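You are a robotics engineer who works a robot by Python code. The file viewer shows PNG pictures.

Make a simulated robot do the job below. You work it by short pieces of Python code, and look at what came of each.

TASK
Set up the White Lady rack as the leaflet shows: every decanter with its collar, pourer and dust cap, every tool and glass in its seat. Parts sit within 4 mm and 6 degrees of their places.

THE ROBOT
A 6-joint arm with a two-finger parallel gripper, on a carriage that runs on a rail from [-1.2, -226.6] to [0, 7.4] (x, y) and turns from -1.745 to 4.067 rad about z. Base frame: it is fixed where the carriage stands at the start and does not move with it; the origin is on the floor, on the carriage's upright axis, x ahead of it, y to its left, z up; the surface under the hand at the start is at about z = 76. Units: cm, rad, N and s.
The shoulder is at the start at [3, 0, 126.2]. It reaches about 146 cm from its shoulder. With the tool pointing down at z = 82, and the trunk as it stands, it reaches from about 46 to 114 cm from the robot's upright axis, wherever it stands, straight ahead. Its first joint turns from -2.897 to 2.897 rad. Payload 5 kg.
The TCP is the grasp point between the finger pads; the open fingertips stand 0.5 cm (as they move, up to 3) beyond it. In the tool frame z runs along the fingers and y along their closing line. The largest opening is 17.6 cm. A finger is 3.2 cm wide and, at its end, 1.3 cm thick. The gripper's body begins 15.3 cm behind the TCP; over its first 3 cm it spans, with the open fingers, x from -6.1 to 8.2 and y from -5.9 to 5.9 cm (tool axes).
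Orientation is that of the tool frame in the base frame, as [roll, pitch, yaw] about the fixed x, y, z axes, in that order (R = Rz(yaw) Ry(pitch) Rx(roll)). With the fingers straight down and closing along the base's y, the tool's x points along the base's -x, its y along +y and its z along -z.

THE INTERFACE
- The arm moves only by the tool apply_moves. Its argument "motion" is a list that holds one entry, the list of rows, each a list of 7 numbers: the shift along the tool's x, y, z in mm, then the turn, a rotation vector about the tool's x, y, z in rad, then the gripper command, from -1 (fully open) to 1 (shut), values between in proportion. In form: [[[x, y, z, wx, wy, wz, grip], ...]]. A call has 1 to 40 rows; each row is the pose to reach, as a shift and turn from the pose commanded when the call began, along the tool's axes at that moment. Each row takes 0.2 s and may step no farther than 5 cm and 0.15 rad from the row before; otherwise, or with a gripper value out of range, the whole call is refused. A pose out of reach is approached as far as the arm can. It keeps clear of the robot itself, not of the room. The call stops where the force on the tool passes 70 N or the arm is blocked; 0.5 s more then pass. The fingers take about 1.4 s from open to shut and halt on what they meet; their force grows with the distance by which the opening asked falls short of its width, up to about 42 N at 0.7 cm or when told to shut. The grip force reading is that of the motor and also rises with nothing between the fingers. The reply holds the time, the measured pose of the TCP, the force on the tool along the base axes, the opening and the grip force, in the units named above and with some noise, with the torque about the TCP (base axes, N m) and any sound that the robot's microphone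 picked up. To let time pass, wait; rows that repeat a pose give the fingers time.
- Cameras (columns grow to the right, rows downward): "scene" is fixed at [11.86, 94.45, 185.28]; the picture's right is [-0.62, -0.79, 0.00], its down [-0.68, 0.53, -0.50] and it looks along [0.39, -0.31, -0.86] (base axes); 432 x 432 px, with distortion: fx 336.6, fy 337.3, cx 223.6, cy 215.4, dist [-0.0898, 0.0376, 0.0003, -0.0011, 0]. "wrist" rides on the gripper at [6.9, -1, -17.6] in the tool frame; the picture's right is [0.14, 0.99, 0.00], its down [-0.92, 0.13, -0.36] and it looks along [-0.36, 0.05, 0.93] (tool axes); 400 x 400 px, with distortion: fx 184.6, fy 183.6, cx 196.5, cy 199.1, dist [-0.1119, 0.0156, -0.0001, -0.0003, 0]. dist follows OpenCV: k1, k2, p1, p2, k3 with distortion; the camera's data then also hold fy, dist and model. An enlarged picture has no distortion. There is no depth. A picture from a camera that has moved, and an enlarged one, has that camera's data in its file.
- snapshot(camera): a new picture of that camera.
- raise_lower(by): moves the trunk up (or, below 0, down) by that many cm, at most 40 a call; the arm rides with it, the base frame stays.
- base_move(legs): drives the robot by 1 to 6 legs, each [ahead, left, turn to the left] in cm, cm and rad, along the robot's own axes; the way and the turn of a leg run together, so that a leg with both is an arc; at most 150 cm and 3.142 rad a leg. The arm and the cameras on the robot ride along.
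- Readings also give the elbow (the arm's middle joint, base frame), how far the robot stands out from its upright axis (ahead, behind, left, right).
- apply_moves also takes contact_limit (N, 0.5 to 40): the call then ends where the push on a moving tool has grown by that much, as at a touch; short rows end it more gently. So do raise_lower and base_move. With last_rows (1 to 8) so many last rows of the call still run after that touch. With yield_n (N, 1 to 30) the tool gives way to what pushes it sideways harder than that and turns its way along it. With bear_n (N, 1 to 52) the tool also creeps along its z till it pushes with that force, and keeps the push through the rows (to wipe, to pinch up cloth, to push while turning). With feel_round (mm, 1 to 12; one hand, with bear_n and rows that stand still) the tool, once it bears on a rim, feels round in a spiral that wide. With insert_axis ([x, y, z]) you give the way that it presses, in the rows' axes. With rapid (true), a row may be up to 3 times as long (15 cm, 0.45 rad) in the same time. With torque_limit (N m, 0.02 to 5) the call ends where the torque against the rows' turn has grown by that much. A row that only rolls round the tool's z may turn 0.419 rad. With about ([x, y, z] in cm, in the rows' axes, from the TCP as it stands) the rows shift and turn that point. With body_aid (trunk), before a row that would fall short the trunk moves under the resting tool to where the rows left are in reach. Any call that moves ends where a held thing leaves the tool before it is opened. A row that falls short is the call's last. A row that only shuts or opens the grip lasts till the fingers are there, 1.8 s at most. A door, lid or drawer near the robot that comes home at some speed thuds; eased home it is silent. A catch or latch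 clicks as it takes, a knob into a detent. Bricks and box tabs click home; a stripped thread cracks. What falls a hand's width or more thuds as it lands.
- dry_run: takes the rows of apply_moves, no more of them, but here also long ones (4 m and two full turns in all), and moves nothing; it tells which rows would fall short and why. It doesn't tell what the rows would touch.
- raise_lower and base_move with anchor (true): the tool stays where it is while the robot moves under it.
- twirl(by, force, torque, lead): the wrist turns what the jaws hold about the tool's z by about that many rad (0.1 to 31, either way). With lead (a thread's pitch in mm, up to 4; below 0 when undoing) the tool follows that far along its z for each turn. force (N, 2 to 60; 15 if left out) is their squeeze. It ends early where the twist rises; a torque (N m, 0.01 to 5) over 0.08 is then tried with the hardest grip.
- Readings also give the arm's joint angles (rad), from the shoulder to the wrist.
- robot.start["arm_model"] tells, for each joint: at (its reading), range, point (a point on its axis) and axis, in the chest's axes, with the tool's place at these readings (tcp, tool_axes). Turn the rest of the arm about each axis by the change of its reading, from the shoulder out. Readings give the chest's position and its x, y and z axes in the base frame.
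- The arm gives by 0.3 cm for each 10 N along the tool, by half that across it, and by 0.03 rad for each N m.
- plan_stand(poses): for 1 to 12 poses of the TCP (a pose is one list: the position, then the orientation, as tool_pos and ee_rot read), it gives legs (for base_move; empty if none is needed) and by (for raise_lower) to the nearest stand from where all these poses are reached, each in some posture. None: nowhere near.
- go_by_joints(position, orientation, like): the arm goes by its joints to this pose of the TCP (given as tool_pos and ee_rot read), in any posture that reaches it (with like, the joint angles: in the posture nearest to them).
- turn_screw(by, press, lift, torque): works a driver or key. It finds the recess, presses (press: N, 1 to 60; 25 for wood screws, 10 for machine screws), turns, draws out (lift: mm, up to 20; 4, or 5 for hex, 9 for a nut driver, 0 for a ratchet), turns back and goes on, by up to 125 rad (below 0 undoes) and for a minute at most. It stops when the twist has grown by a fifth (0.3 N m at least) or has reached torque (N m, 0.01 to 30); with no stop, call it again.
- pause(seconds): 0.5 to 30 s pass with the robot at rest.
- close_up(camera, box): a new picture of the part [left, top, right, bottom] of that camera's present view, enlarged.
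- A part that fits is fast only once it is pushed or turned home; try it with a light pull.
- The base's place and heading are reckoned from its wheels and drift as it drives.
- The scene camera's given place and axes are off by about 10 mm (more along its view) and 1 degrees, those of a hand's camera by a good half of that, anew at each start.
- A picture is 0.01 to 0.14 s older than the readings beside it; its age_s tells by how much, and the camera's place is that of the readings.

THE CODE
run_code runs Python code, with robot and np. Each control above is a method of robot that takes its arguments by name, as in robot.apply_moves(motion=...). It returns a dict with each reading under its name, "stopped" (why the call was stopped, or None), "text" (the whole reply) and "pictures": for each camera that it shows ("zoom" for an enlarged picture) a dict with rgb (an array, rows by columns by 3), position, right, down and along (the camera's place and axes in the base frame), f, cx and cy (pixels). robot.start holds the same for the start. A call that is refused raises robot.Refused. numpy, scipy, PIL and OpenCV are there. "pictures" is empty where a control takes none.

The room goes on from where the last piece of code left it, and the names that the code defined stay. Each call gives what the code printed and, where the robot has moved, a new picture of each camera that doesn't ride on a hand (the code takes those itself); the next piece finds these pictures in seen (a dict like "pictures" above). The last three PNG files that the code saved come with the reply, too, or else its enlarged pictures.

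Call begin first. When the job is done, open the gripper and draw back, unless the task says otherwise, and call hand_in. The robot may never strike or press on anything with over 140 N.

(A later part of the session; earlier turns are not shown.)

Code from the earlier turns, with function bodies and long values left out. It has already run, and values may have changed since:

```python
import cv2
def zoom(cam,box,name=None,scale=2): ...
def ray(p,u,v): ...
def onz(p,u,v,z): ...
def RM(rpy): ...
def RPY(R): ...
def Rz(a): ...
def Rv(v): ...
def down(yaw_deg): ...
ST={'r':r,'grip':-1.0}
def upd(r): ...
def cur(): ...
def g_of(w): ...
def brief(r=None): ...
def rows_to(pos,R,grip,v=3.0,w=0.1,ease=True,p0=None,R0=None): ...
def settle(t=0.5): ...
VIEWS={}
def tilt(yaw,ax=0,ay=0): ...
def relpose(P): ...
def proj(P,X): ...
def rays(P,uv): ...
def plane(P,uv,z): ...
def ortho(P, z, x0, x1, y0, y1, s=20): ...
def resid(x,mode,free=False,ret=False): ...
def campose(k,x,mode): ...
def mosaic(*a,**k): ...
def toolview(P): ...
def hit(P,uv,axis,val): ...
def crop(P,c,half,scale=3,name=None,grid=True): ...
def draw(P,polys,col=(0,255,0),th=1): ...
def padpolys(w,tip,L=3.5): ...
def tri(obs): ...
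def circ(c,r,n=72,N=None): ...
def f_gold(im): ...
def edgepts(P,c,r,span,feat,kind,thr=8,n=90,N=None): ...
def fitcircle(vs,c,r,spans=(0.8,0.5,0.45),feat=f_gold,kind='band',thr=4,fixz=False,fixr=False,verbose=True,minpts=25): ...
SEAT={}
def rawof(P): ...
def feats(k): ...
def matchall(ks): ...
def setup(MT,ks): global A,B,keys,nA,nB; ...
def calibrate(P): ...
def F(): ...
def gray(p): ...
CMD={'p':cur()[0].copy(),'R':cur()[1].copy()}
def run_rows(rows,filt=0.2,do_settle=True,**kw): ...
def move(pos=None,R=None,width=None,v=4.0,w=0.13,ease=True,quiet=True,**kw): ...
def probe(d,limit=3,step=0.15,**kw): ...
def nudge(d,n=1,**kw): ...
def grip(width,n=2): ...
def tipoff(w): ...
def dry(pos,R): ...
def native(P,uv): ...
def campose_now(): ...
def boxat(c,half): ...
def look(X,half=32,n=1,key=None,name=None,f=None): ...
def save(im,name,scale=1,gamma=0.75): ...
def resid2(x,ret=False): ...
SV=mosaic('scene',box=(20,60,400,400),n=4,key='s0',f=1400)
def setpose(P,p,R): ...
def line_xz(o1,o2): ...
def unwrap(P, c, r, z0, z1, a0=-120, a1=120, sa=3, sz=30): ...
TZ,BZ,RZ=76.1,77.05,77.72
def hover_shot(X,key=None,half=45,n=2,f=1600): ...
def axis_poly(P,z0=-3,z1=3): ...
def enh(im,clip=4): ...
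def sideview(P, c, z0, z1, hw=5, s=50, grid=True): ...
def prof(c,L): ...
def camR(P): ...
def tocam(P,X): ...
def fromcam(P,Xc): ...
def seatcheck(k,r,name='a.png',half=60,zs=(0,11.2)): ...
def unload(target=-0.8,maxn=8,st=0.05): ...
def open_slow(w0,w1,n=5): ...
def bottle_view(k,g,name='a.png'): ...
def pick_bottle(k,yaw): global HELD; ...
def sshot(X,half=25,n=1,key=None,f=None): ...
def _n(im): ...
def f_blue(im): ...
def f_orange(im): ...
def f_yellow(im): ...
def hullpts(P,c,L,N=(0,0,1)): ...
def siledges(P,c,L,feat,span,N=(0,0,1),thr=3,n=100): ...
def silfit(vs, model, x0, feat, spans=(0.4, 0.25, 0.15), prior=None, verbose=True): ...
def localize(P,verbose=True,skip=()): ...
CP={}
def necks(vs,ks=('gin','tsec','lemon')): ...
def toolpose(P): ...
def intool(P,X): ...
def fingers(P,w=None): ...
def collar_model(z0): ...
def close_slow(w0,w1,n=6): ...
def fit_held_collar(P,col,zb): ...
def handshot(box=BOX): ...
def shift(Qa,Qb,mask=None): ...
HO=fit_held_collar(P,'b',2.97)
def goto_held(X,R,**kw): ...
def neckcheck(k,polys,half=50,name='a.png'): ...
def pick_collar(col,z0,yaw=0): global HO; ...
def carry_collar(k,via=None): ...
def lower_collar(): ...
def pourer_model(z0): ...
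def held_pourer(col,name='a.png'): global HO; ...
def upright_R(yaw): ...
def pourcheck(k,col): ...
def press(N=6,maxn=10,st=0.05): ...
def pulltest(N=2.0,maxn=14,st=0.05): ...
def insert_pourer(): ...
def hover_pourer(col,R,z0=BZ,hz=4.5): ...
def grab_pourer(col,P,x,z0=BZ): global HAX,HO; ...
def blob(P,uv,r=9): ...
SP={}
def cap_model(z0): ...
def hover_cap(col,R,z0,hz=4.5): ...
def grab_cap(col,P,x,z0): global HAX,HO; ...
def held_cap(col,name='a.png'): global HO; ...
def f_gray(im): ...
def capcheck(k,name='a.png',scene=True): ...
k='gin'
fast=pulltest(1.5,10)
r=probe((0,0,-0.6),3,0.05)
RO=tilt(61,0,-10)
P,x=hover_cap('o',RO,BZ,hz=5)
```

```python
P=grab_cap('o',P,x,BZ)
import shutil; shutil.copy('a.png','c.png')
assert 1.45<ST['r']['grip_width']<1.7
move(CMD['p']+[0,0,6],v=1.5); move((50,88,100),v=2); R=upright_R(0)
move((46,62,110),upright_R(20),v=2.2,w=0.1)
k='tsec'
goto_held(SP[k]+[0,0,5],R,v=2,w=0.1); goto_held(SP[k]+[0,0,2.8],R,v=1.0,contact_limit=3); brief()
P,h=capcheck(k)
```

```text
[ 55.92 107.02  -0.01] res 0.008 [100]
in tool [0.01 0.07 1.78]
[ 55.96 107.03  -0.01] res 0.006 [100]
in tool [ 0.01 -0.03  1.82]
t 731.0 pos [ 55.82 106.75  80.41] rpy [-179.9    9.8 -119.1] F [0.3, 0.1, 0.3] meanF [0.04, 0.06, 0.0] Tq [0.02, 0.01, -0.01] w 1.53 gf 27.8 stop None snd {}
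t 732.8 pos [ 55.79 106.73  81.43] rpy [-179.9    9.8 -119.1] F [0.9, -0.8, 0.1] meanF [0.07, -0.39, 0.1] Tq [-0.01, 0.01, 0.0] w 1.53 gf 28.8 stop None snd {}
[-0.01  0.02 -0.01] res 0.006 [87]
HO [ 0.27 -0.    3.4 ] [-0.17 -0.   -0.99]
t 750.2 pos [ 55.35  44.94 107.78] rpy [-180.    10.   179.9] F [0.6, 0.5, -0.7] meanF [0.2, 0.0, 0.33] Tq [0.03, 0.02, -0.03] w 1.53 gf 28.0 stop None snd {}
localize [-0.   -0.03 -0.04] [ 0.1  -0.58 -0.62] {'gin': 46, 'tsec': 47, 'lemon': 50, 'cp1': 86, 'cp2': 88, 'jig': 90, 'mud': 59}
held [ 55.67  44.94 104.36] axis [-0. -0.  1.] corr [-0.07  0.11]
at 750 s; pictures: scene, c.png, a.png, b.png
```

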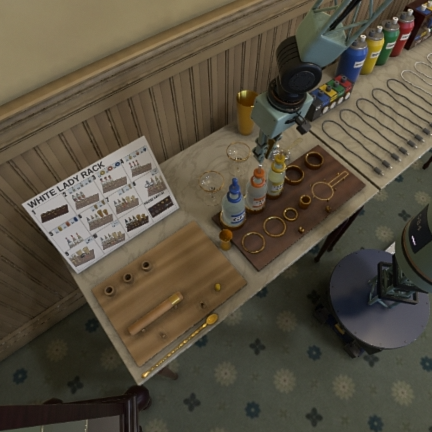

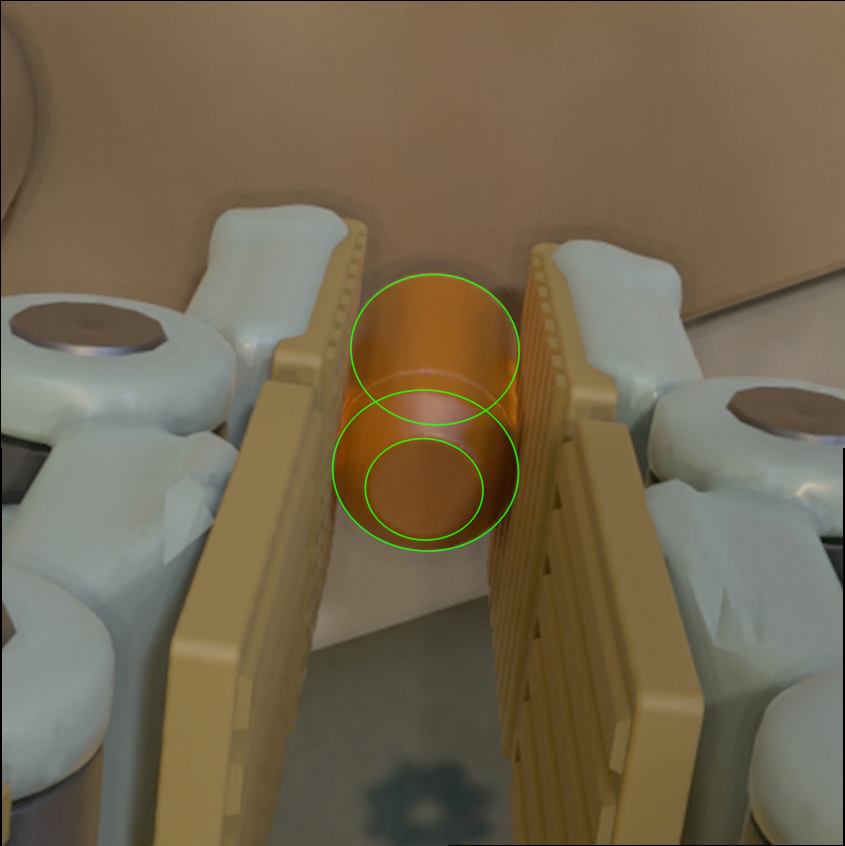

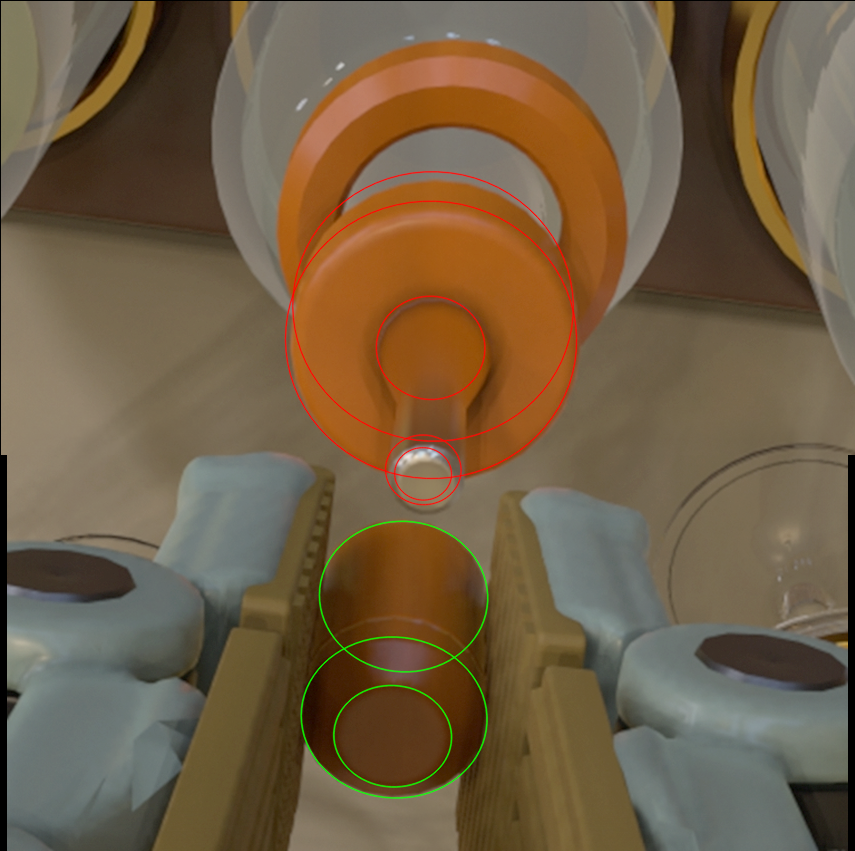

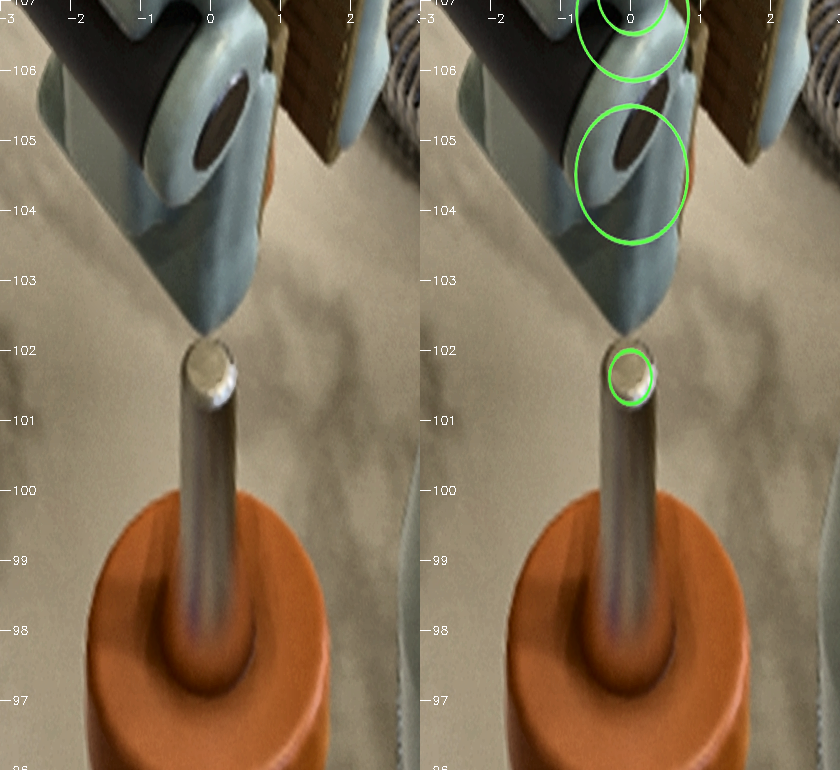

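```python
SP[k][2]=101.68; print(plane(P,[(426,483)],101.68)); SP[k][:2]=plane(P,[(426,483)],101.68)[0][:2]
move(CMD['p']+np.r_[SP[k][:2]-h[:2],-2.25],v=0.8,contact_limit=2); brief()
P,h=capcheck(k)
if np.linalg.norm(SP[k][:2]-h[:2])>0.07:
    nudge(np.r_[SP[k][:2]-h[:2],0]); P,h=capcheck(k)
```

```text
[[ 55.68  45.1  101.68]]
t 752.3 pos [ 55.5   45.2  105.49] rpy [180.   10.  179.9] F [-0.1, -0.6, 0.1] meanF [-0.07, -0.15, -0.05] Tq [-0.04, 0.02, -0.02] w 1.53 gf 28.5 stop None snd {}
localize [-0.03  0.   -0.02] [ 0.13 -0.05 -0.42] {'gin': 43, 'tsec': 47, 'lemon': 47, 'cp1': 86, 'cp2': 90, 'jig': 90, 'mud': 48}
held [ 55.75  45.2  102.08] axis [-0. -0.  1.] corr [-0.08 -0.1 ]
localize [ 0.02 -0.03  0.05] [ 0.73 -1.87 -1.1 ] {'gin': 44, 'tsec': 44, 'lemon': 48, 'cp1': 86, 'cp2': 89, 'jig': 90, 'mud': 46}
held [ 55.66  45.09 102.08] axis [-0. -0.  1.] corr [0.02 0.01]
at 753 s; pictures: scene, a.png, b.png
```

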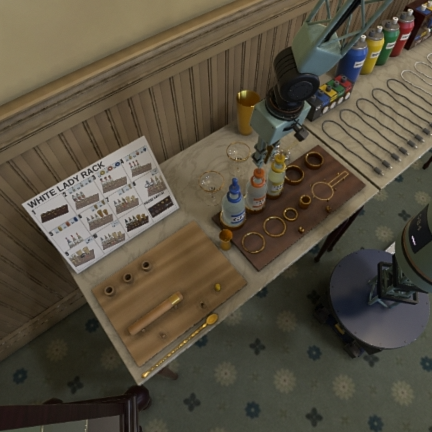

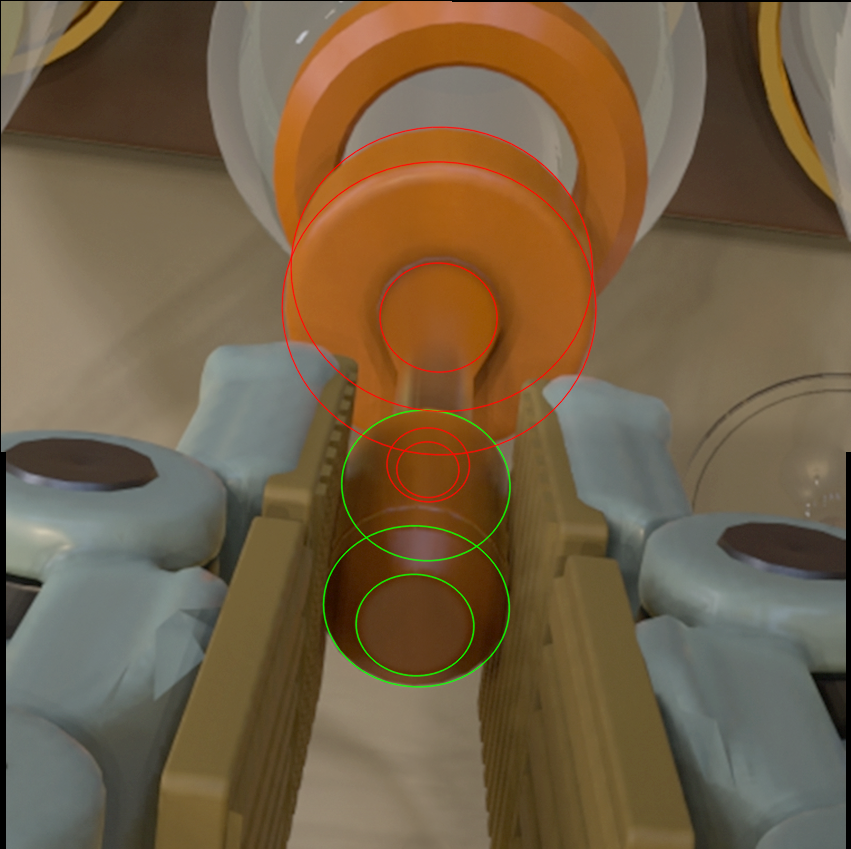

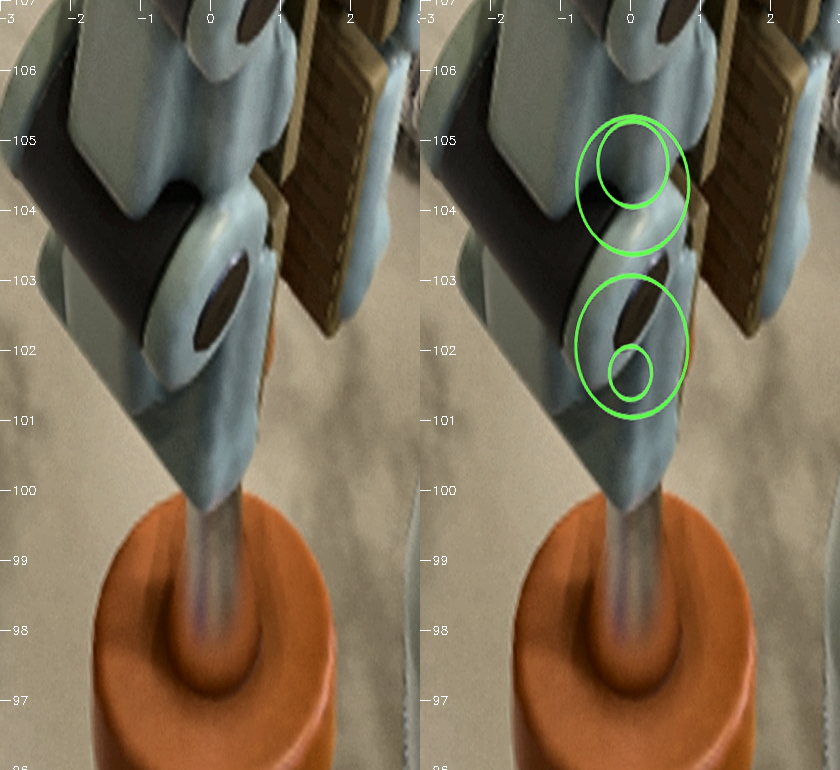

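```python
def insert_cap():
    r=probe((0,0,-2.9),2.5,0.1); brief()
    zb=(cur()[0]+cur()[1]@HO)[2]; print('cap bottom',zb)
    assert ST['stop'] and zb<100.0
    press(8,12); fast=pulltest(1.5,12); print('fast',fast); assert fast
    for i in range(6):
        if F()[2]>-0.3: break
        nudge((0,0,-0.05))
    open_slow(1.5,3.2); move(CMD['p']*[1,1,0]+[0,0,110],v=2)
insert_cap()
move((44,50,110),down(0)); move((CP['y'][0],CP['y'][1],100),down(0))
P,x=hover_cap('y',down(0),BZ,hz=5)
assert np.linalg.norm(x[:2]-CP['y'][:2])<0.3
P=grab_cap('y',P,x,BZ)
```

```text
t 759.6 pos [ 55.4   45.19 103.04] rpy [180.   10.  179.9] F [0.1, -0.5, 0.4] meanF [0.37, 0.08, 1.0] Tq [0.0, -0.03, 0.01] w 1.53 gf 28.3 stop None snd {}
cap bottom 99.64535215890446
SOUND ['heard: snap']
pressed [ 1.79  1.11 10.19] [ 55.32  45.04 103.12] 7
pull [np.float64(11.3), np.float64(11.4), np.float64(6.3), np.float64(6.0), np.float64(3.8), np.float64(3.0), np.float64(3.6), np.float64(2.3), np.float64(1.5), np.float64(-3.2)] [ 55.31  45.09 103.19]
fast True
[39.33 74.94 -0.  ] res 0.014 [94]
in tool [-0.01 -0.02  6.89]
t 791.2 pos [39.32 74.98 85.51] rpy [ 179.9   -0.2 -180. ] F [-0.1, 0.3, -0.2] meanF [0.23, 0.08, -0.14] Tq [-0.03, 0.0, 0.02] w 3.25 gf 0.1 stop None snd {}
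[39.47 74.96 -0.01] res 0.007 [90]
in tool [-0.02  0.03  2.01]
t 797.9 pos [39.44 74.94 80.58] rpy [ 179.9   -0.1 -180. ] F [-0.4, 0.5, -0.3] meanF [0.24, -0.04, -0.06] Tq [0.02, 0.0, 0.02] w 1.54 gf 33.9 stop None snd {}
t 799.5 pos [39.42 74.91 81.58] rpy [ 179.9   -0.1 -180. ] F [-0.6, -1.4, 0.2] meanF [-0.02, -0.44, 0.1] Tq [-0.03, 0.0, -0.01] w 1.54 gf 34.5 stop None snd {}
[ 0.   -0.04  0.  ] res 0.007 [67]
HO [-0.02 -0.01  3.61] [ 0.  0. -1.]
at 800 s; pictures: scene, a.png
```

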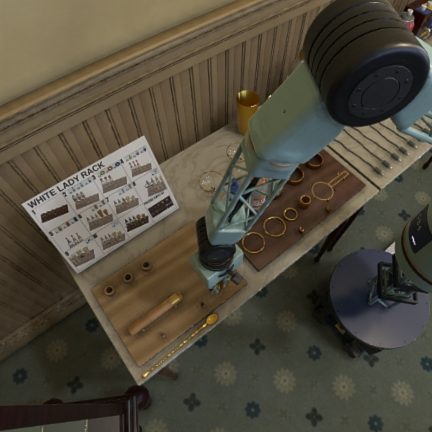

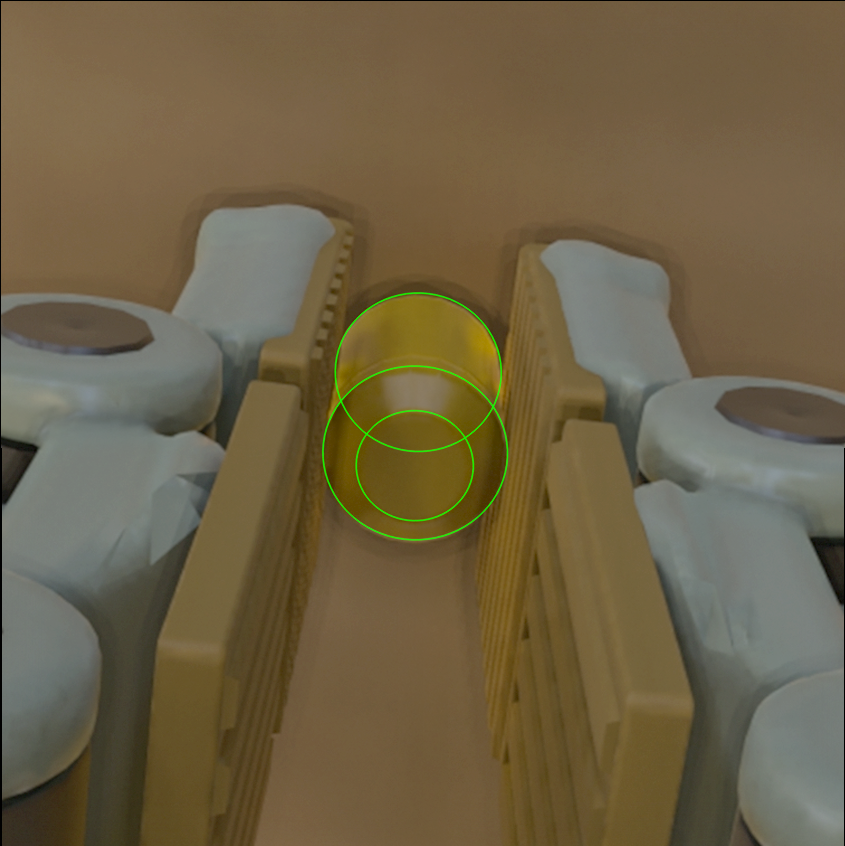

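```python
move(CMD['p']*[1,1,0]+[0,0,111],v=2)
k='lemon'; R=upright_R(0); SP[k][2]=101.66
move((48,40,111),R,v=2.2)
goto_held(SP[k]+[0,0,5],R,v=2,w=0.1); goto_held(SP[k]+[0,0,3.8],R,v=1.0,contact_limit=3); brief()
P,h=capcheck(k)
```

```text
t 814.6 pos [ 55.57  35.93 109.19] rpy [179.6  -0.2 180. ] F [-0.3, 0.2, 0.0] meanF [-0.15, 0.07, -0.23] Tq [0.02, -0.02, -0.01] w 1.54 gf 34.6 stop None snd {}
localize [ 0.   -0.02  0.01] [-0.48  0.9   1.19] {'tsec': 48, 'lemon': 27, 'cp1': 83, 'cp2': 87, 'jig': 90, 'mud': 90}
held [ 55.59  35.97 105.6 ] axis [ 0.   -0.01  1.  ] corr [ 0.07 -0.12]
at 815 s; pictures: scene, a.png, b.png
```

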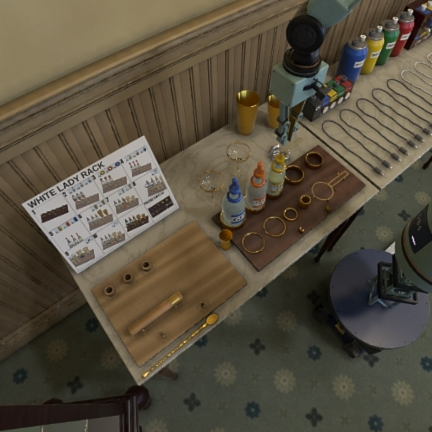

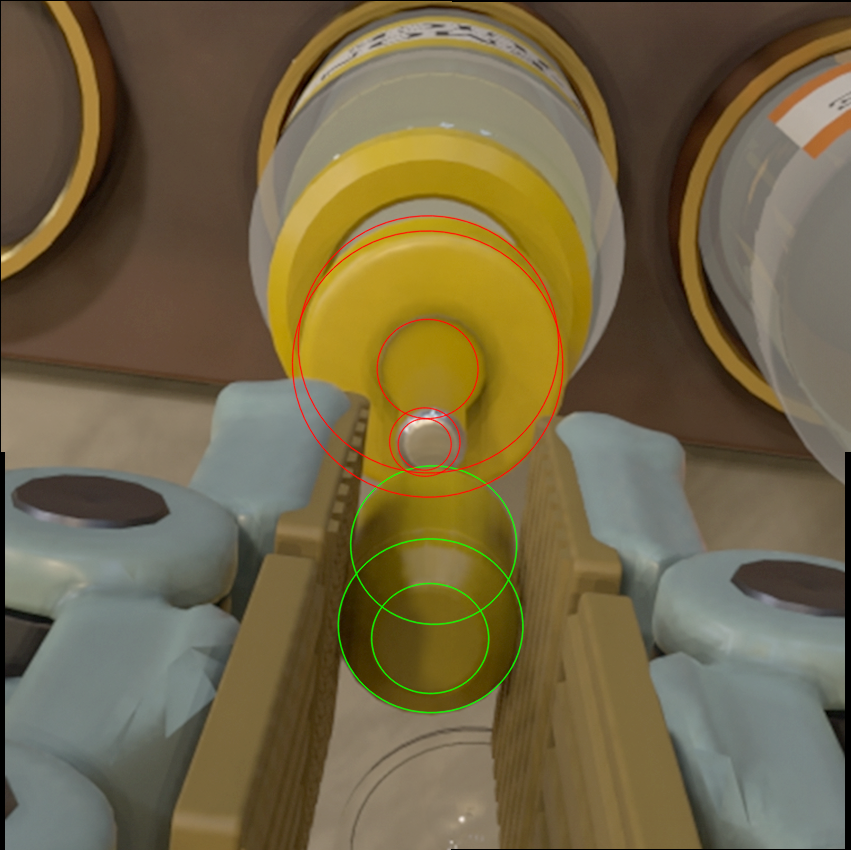

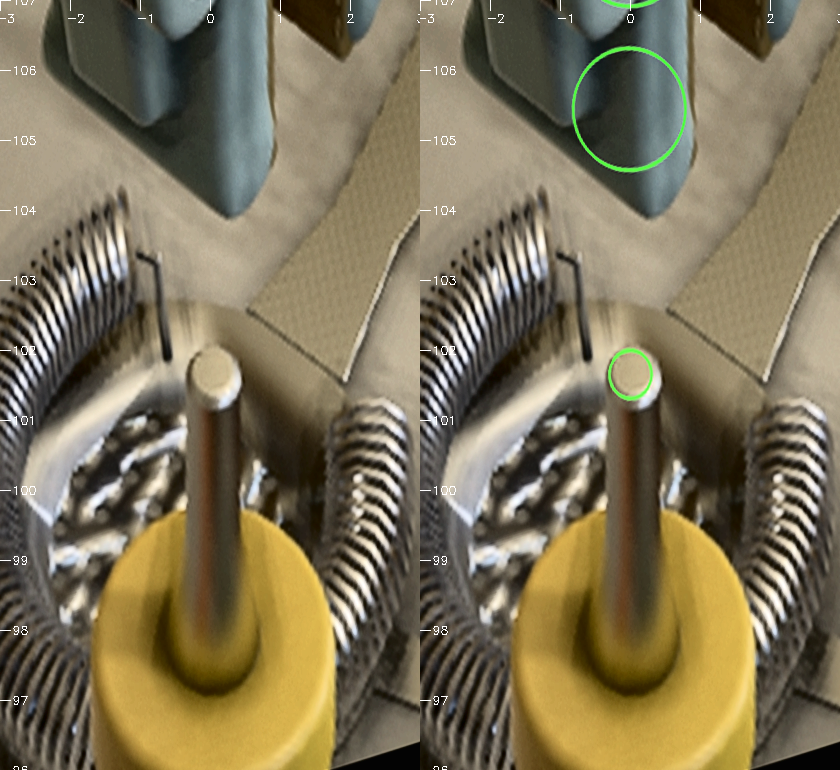

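```python
SP[k][:2]=plane(P,[(430,445)],101.66)[0][:2]; print(SP[k])
move(CMD['p']+np.r_[SP[k][:2]-h[:2],-3.5],v=0.8,contact_limit=2); brief()
for i in range(3):
    P,h=capcheck(k,scene=False)
    if np.linalg.norm(SP[k][:2]-h[:2])<0.07: break
    nudge(np.r_[SP[k][:2]-h[:2],0]*0.8)
insert_cap()
move((72,18,112),down(0),width=17.6)
P=mosaic(box=(100,110,300,310),n=3,key='t0',f=1000); save(P,'b.png')
```

```text
[ 55.66  35.92 101.66]
t 817.3 pos [ 55.77  35.76 105.62] rpy [179.6  -0.2 180. ] F [0.2, -0.1, 0.1] meanF [-0.14, -0.17, -0.35] Tq [-0.01, 0.01, 0.0] w 1.54 gf 34.6 stop None snd {}
localize [ 0.01 -0.    0.02] [1.08 0.44 0.64] {'tsec': 43, 'lemon': 24, 'cp1': 82, 'cp2': 87, 'jig': 90, 'mud': 62}
held [ 55.74  35.82 102.02] axis [ 0. -0.  1.] corr [-0.07  0.1 ]
localize [ 0.01 -0.02  0.04] [0.1  0.54 0.67] {'tsec': 43, 'lemon': 26, 'cp1': 81, 'cp2': 86, 'jig': 90, 'mud': 68}
held [ 55.69  36.   102.05] axis [ 0. -0.  1.] corr [-0.03 -0.08]
localize [ 0.03  0.08 -0.05] [ 0.87 -1.25 -0.48] {'tsec': 43, 'lemon': 24, 'cp1': 83, 'cp2': 86, 'jig': 90, 'mud': 64}
held [ 55.64  35.94 102.  ] axis [ 0. -0.  1.] corr [ 0.02 -0.03]
t 825.2 pos [ 55.67  35.84 103.32] rpy [179.6  -0.2 180. ] F [-0.4, 0.0, -0.1] meanF [-0.1, -0.02, 0.14] Tq [0.02, 0.02, 0.0] w 1.54 gf 34.2 stop None snd {}
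cap bottom 99.70831614026528
SOUND ['heard: snap']
pressed [ 0.18 -1.07  8.24] [ 55.65  35.86 103.28] 5
pull [np.float64(6.2), np.float64(5.8), np.float64(4.1), np.float64(1.3), np.float64(1.7), np.float64(0.4), np.float64(-1.5), np.float64(-3.2)] [ 55.66  35.87 103.37]
fast True
at 844 s; pictures: scene, a.png, b.png
```

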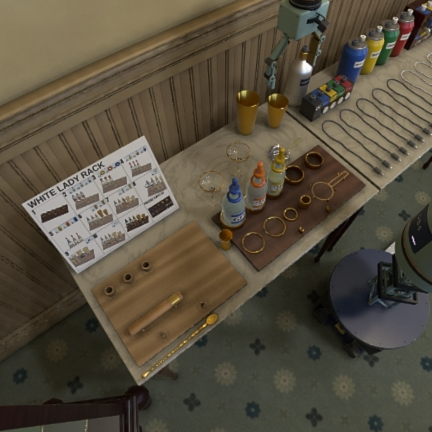

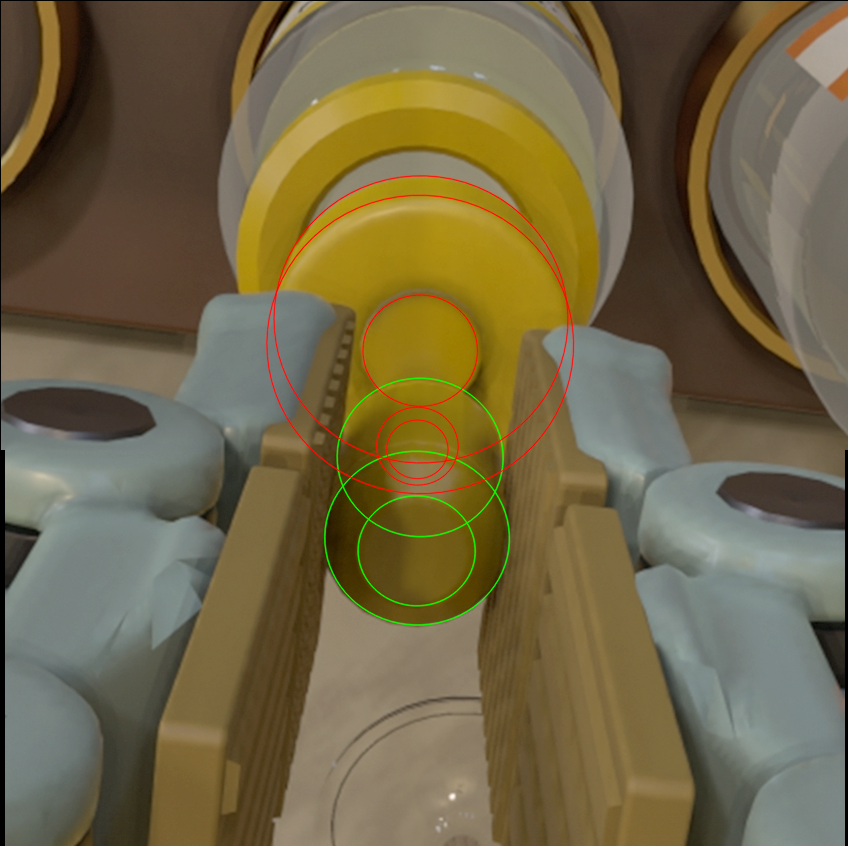

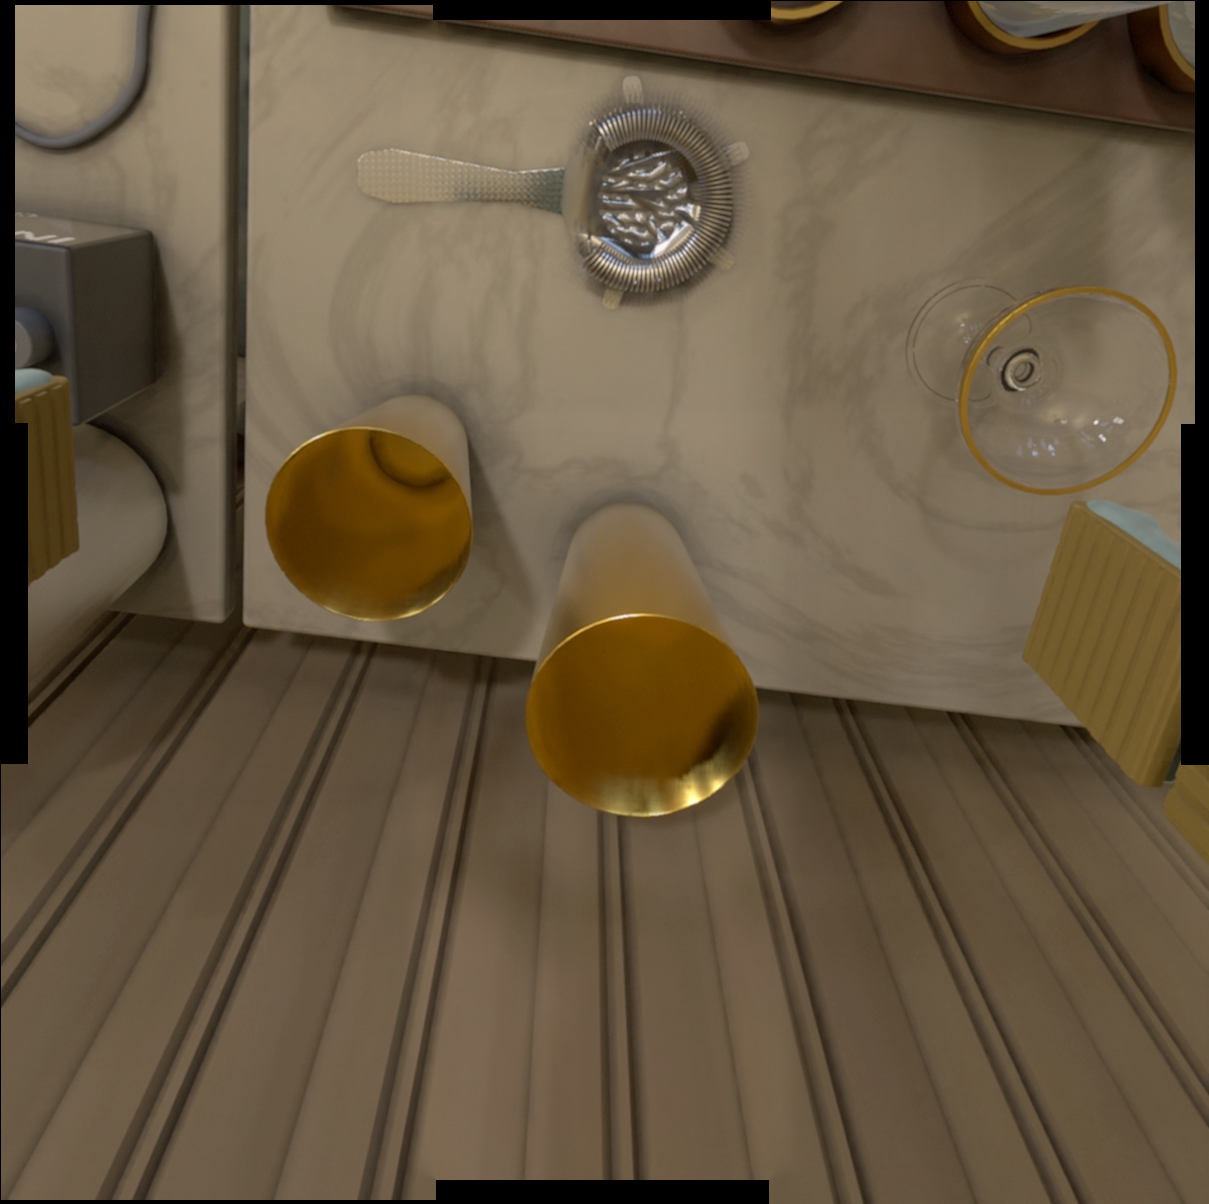

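```python
def f_sat(im): a,s=_n(im); return 255*(a[...,0]-a[...,2])/s
def tin_model(z0): return lambda x:((x[0],x[1],z0),[(0.1,x[2]),(x[4],x[3])],(0,0,1))
TIN={}
TIN['L']=silfit(['t0','b2','c0','w0','s0'],tin_model(TZ),[86.7,22.43,3.0,4.6,17.6],f_sat,spans=(.6,.4,.25))
TIN['S']=silfit(['t0','b2','c0','c6','c5','w0','s0'],tin_model(TZ),[81.61,10.5,2.8,4.3,13.3],f_sat,spans=(.6,.4,.25))
pl=[circ((t[0],t[1],TZ+z),r) for t in TIN.values() for z,r in((0.1,t[2]),(t[4],t[3]))]
save(draw(VIEWS['t0'],pl)['rgb'][350:850,220:820],'a.png',1.5); save(draw(SV,pl)['rgb'][150:400,900:1200],'b.png',3)
```

```text
[86.71 22.54  2.95  4.58 17.93] res 0.056 [58, 84, 77, 60, 88]
[81.68 10.44 -2.5   4.26 13.42] res 0.051 [71, 85, 79, 72, 65, 64, 83]
at 844 s; pictures: a.png, b.png
```

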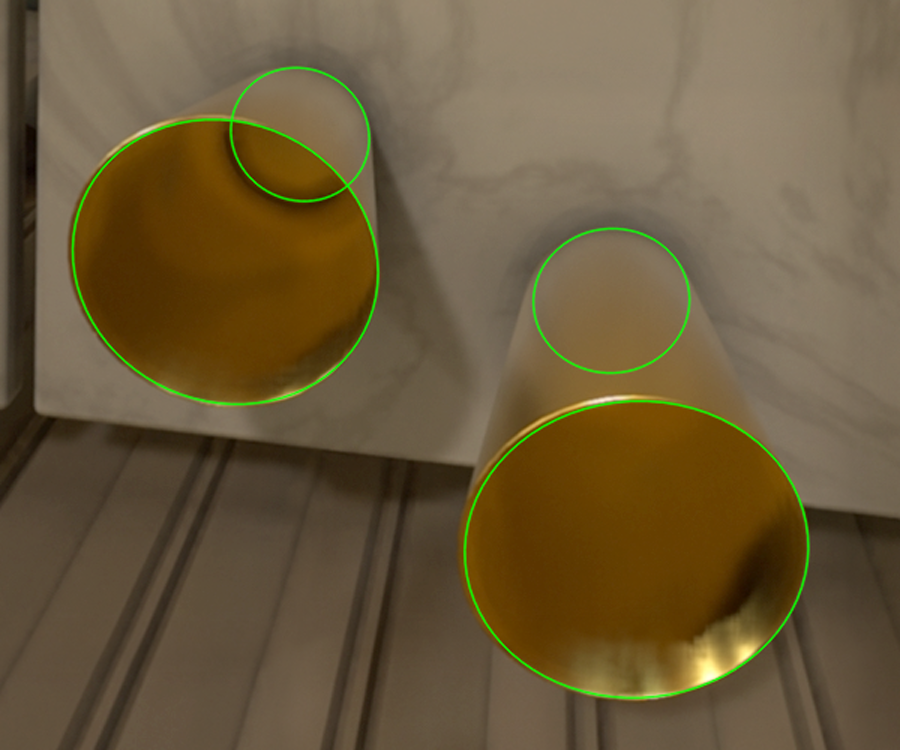

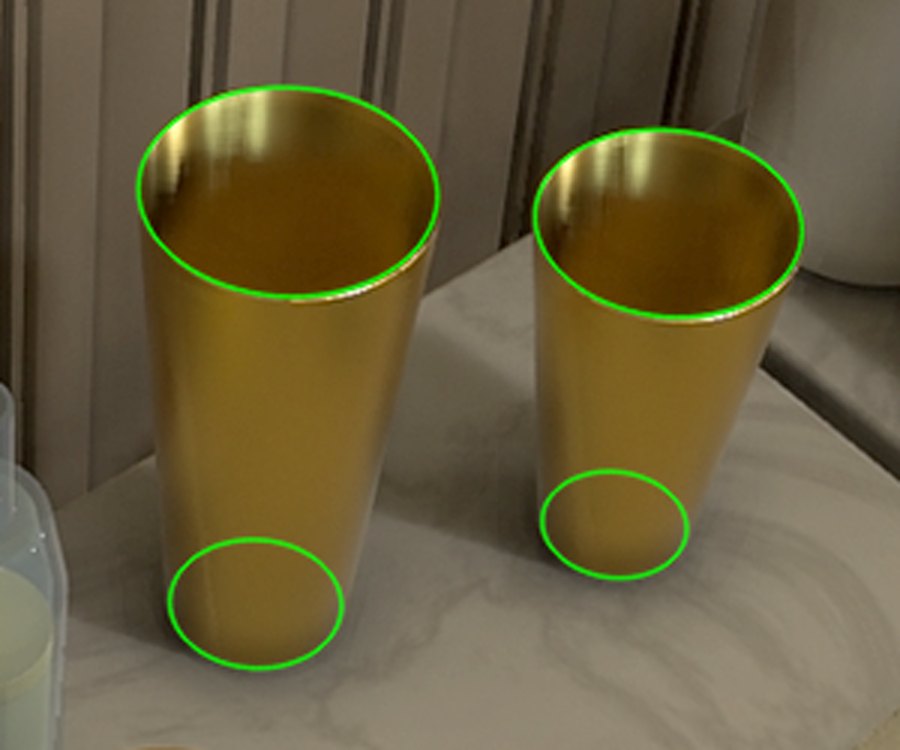

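```python
TIN={'L':np.array([86.68,22.52,3.08,4.65,17.8]),'S':np.array([81.64,10.43,2.65,4.32,13.3])}
def f_edge(im): return cv2.GaussianBlur(im.astype(np.float32),(0,0),0.8)[...,2]
def rimfit(P,c,r,feat=f_edge,kind='rise',spans=(.45,.25,.15)):
    return fitcircle([P],c,r,spans=spans,feat=feat,kind=kind,thr=1.5,fixz=True,minpts=15)
def tin_view(k,name='a.png'):
    t=TIN[k]; c=np.array([t[0],t[1],TZ+t[4]])
    P=look(c-[0,0,2],half=70,n=2,f=1100,key='h'); x=rimfit(P,c,t[3]); print('in tool',intool(P,x[:3]))
    save(draw(P,[circ(x[:3],x[3]),circ((x[0],x[1],TZ),t[2])]+fingers(P)),name); return P,x
t=TIN['L']
move((t[0],t[1],106),down(0),width=11.2); move((t[0],t[1],99),v=2); brief()
P,x=tin_view('L')
```

```text
t 847.9 pos [86.76 22.7  98.87] rpy [ 179.9   -0.1 -179.8] F [0.8, 0.0, 0.9] meanF [0.25, 0.1, -0.39] Tq [-0.02, 0.02, 0.02] w 11.21 gf 0.0 stop None snd {}
[86.74 22.53 93.9   4.63] med res 0.03 band 0.0 [[-0.01, 0.01, -0.01]]
in tool [-0.01 -0.13  5.03]
at 848 s; pictures: scene, a.png
```

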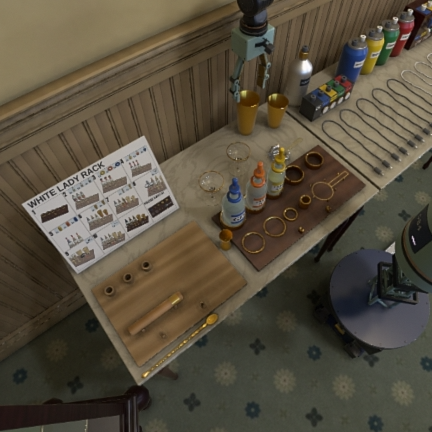

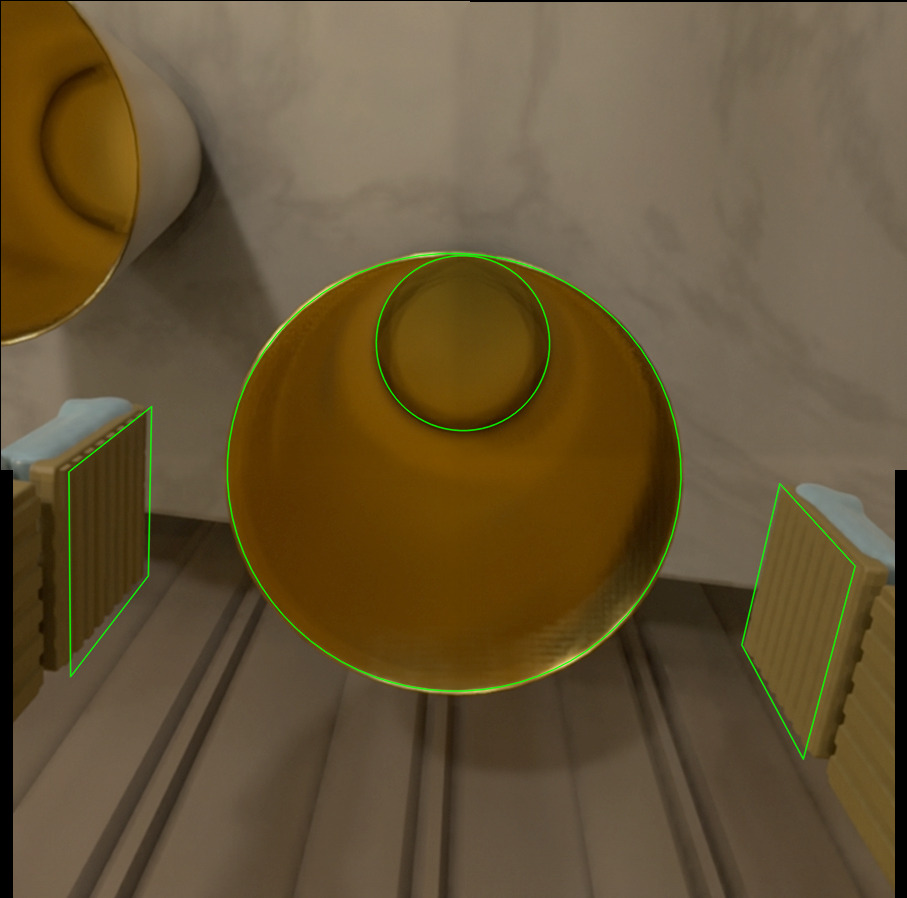

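```python
def grab_tin(k,P,x):
    global HO,HAX
    t=TIN[k]
    e=x[:3]+[0,0,0.4]-toolpose(P)[0]
    move(CMD['p']+e,v=1.0,contact_limit=3); assert not ST['stop']
    P,x=tin_view(k)
    HO=intool(P,(x[0],x[1],TZ)); HAX=toolpose(P)[1].T@[0,0,1]
    w=2*t[3]
    close_slow(w+1.3,w+0.3,4); close_slow(w-0.1,w-1.1,4); brief()
    nudge((0,0,1.5),5); settle(1); brief()
    return held_tin(k)
def held_tin(k,name='a.png'):
    t=TIN[k]; tp,tR=cur(); P=look(tp+tR@(HO+HAX*(t[4]-4)),half=75,n=2,f=1100,key='h'); p,R=toolpose(P); N=R@HAX; h=p+R@HO
    x=rimfit(P,h+N*t[4],t[3],spans=(.25,.15)); print('rim moved',x[:3]-(h+N*t[4]))
    save(draw(P,[circ(h+N*t[4],t[3],N=N),circ(h+N*0.2,t[2]-.1,N=N)]),name); return P
P=grab_tin('L',P,x)
```

```text
[86.77 22.49 93.9   4.64] med res 0.034 band 0.0 [[-0.01, 0.03, -0.01]]
in tool [-0.02 -0.05  0.46]
t 854.6 pos [86.78 22.52 94.35] rpy [ 179.9   -0.1 -179.8] F [-0.9, 0.0, 0.3] meanF [-0.14, -0.15, 0.67] Tq [0.02, 0.02, 0.0] w 9.28 gf 39.3 stop None snd {}
t 857.6 pos [86.76 22.59 95.8 ] rpy [ 179.9   -0.1 -179.8] F [0.1, -0.3, -2.7] meanF [-0.11, 0.12, -2.25] Tq [0.01, 0.01, 0.04] w 9.28 gf 39.2 stop None snd {}
[86.74 22.55 95.37  4.65] med res 0.041 band 0.0 [[-0.01, 0.02, -0.01]]
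rim moved [0.01 0.03 0.  ]
at 858 s; pictures: scene, a.png
```

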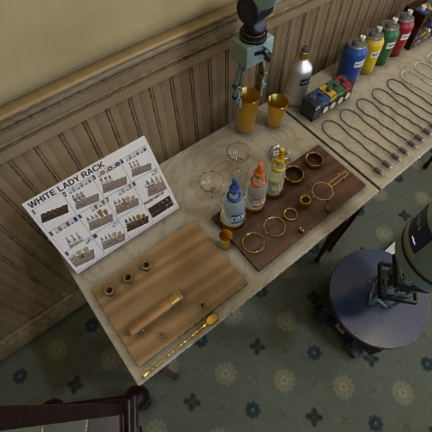

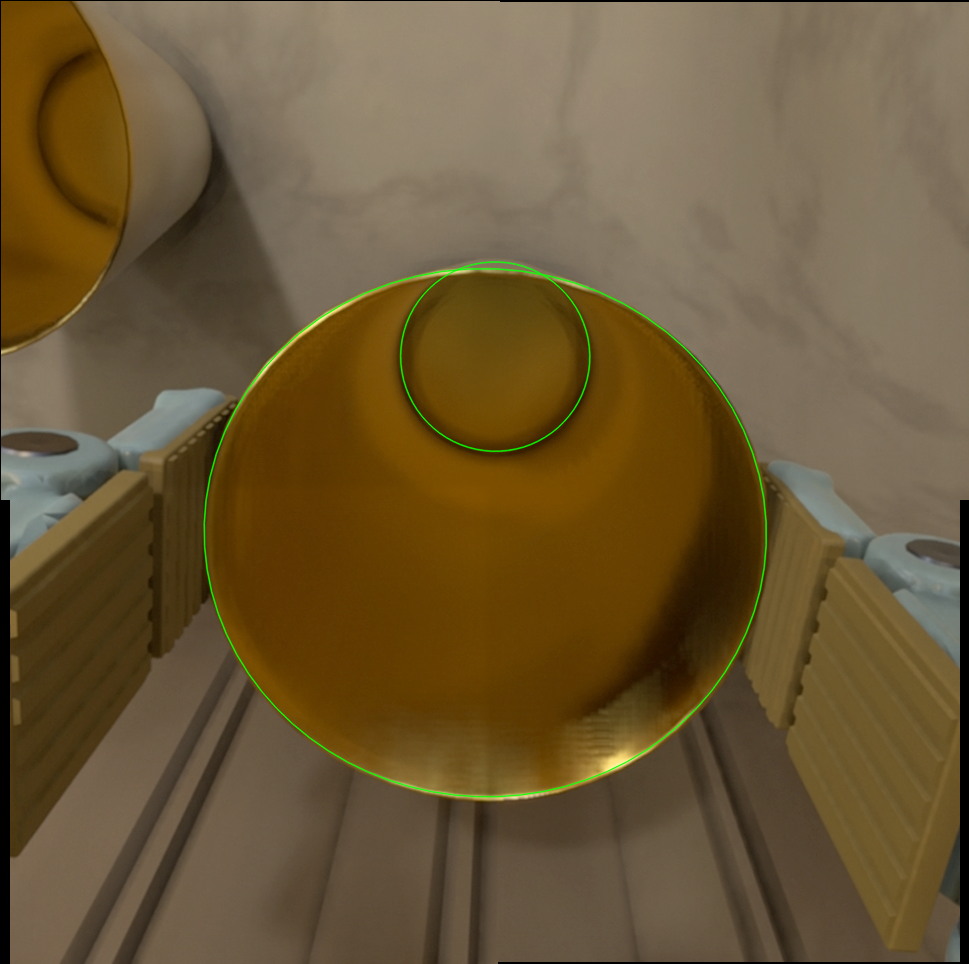

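```python
def tincheck(k,seat):
    t=TIN[k]; s_=SEAT[seat]
    P=look(s_[:3]+[0,0,4],half=95,n=3,f=1000,key='h'); localize(P,skip=('gin','tsec')); p,R=toolpose(P); N=R@HAX; h=p+R@HO
    print('held bottom',h,'axis',N,'corr',s_[:2]-h[:2])
    Q=draw(P,[circ(h+N*t[4],t[3],N=N),circ(h+N*0.2,t[2]-.1,N=N)]); Q=draw(Q,[circ(s_[:3],s_[3])],(255,0,0)); save(Q,'a.png')
    S=sshot(s_[:3]+[0,0,3],22,key='hs'); save(draw(S,[circ(h+N*t[4],t[3],N=N),circ(h,t[2],N=N)]),'b.png',2)
    return P,s_[:2]-h[:2]
move(CMD['p']*[1,1,0]+[0,0,101.5],v=1.5)
move((74,23,101.5),v=1.5); R=upright_R(90); move((70,23.5,101.5),R,v=1.5,w=0.08)
s_=SEAT['tinL']
goto_held((s_[0],s_[1],83.2),R,v=1.3,contact_limit=4); goto_held((s_[0],s_[1],81.0),R,v=1.0,contact_limit=3); brief()
P,cc=tincheck('L','tinL')
```

```text
t 878.7 pos [55.59 25.23 99.17] rpy [179.8  -0.2 -89.8] F [-0.6, 0.0, -2.6] meanF [-0.19, -0.39, -2.28] Tq [-0.04, 0.01, 0.02] w 9.28 gf 39.3 stop None snd {}
localize [ 0.08 -0.09  0.03] [ 3.08  1.56 -0.24] {'tinL': 25, 'tinS': 90, 'cp2': 86, 'jig': 23, 'strn': 89}
held bottom [55.49 25.18 81.  ] axis [0.01 0.   1.  ] corr [ 0.16 -0.09]
at 879 s; pictures: scene, a.png, b.png
```

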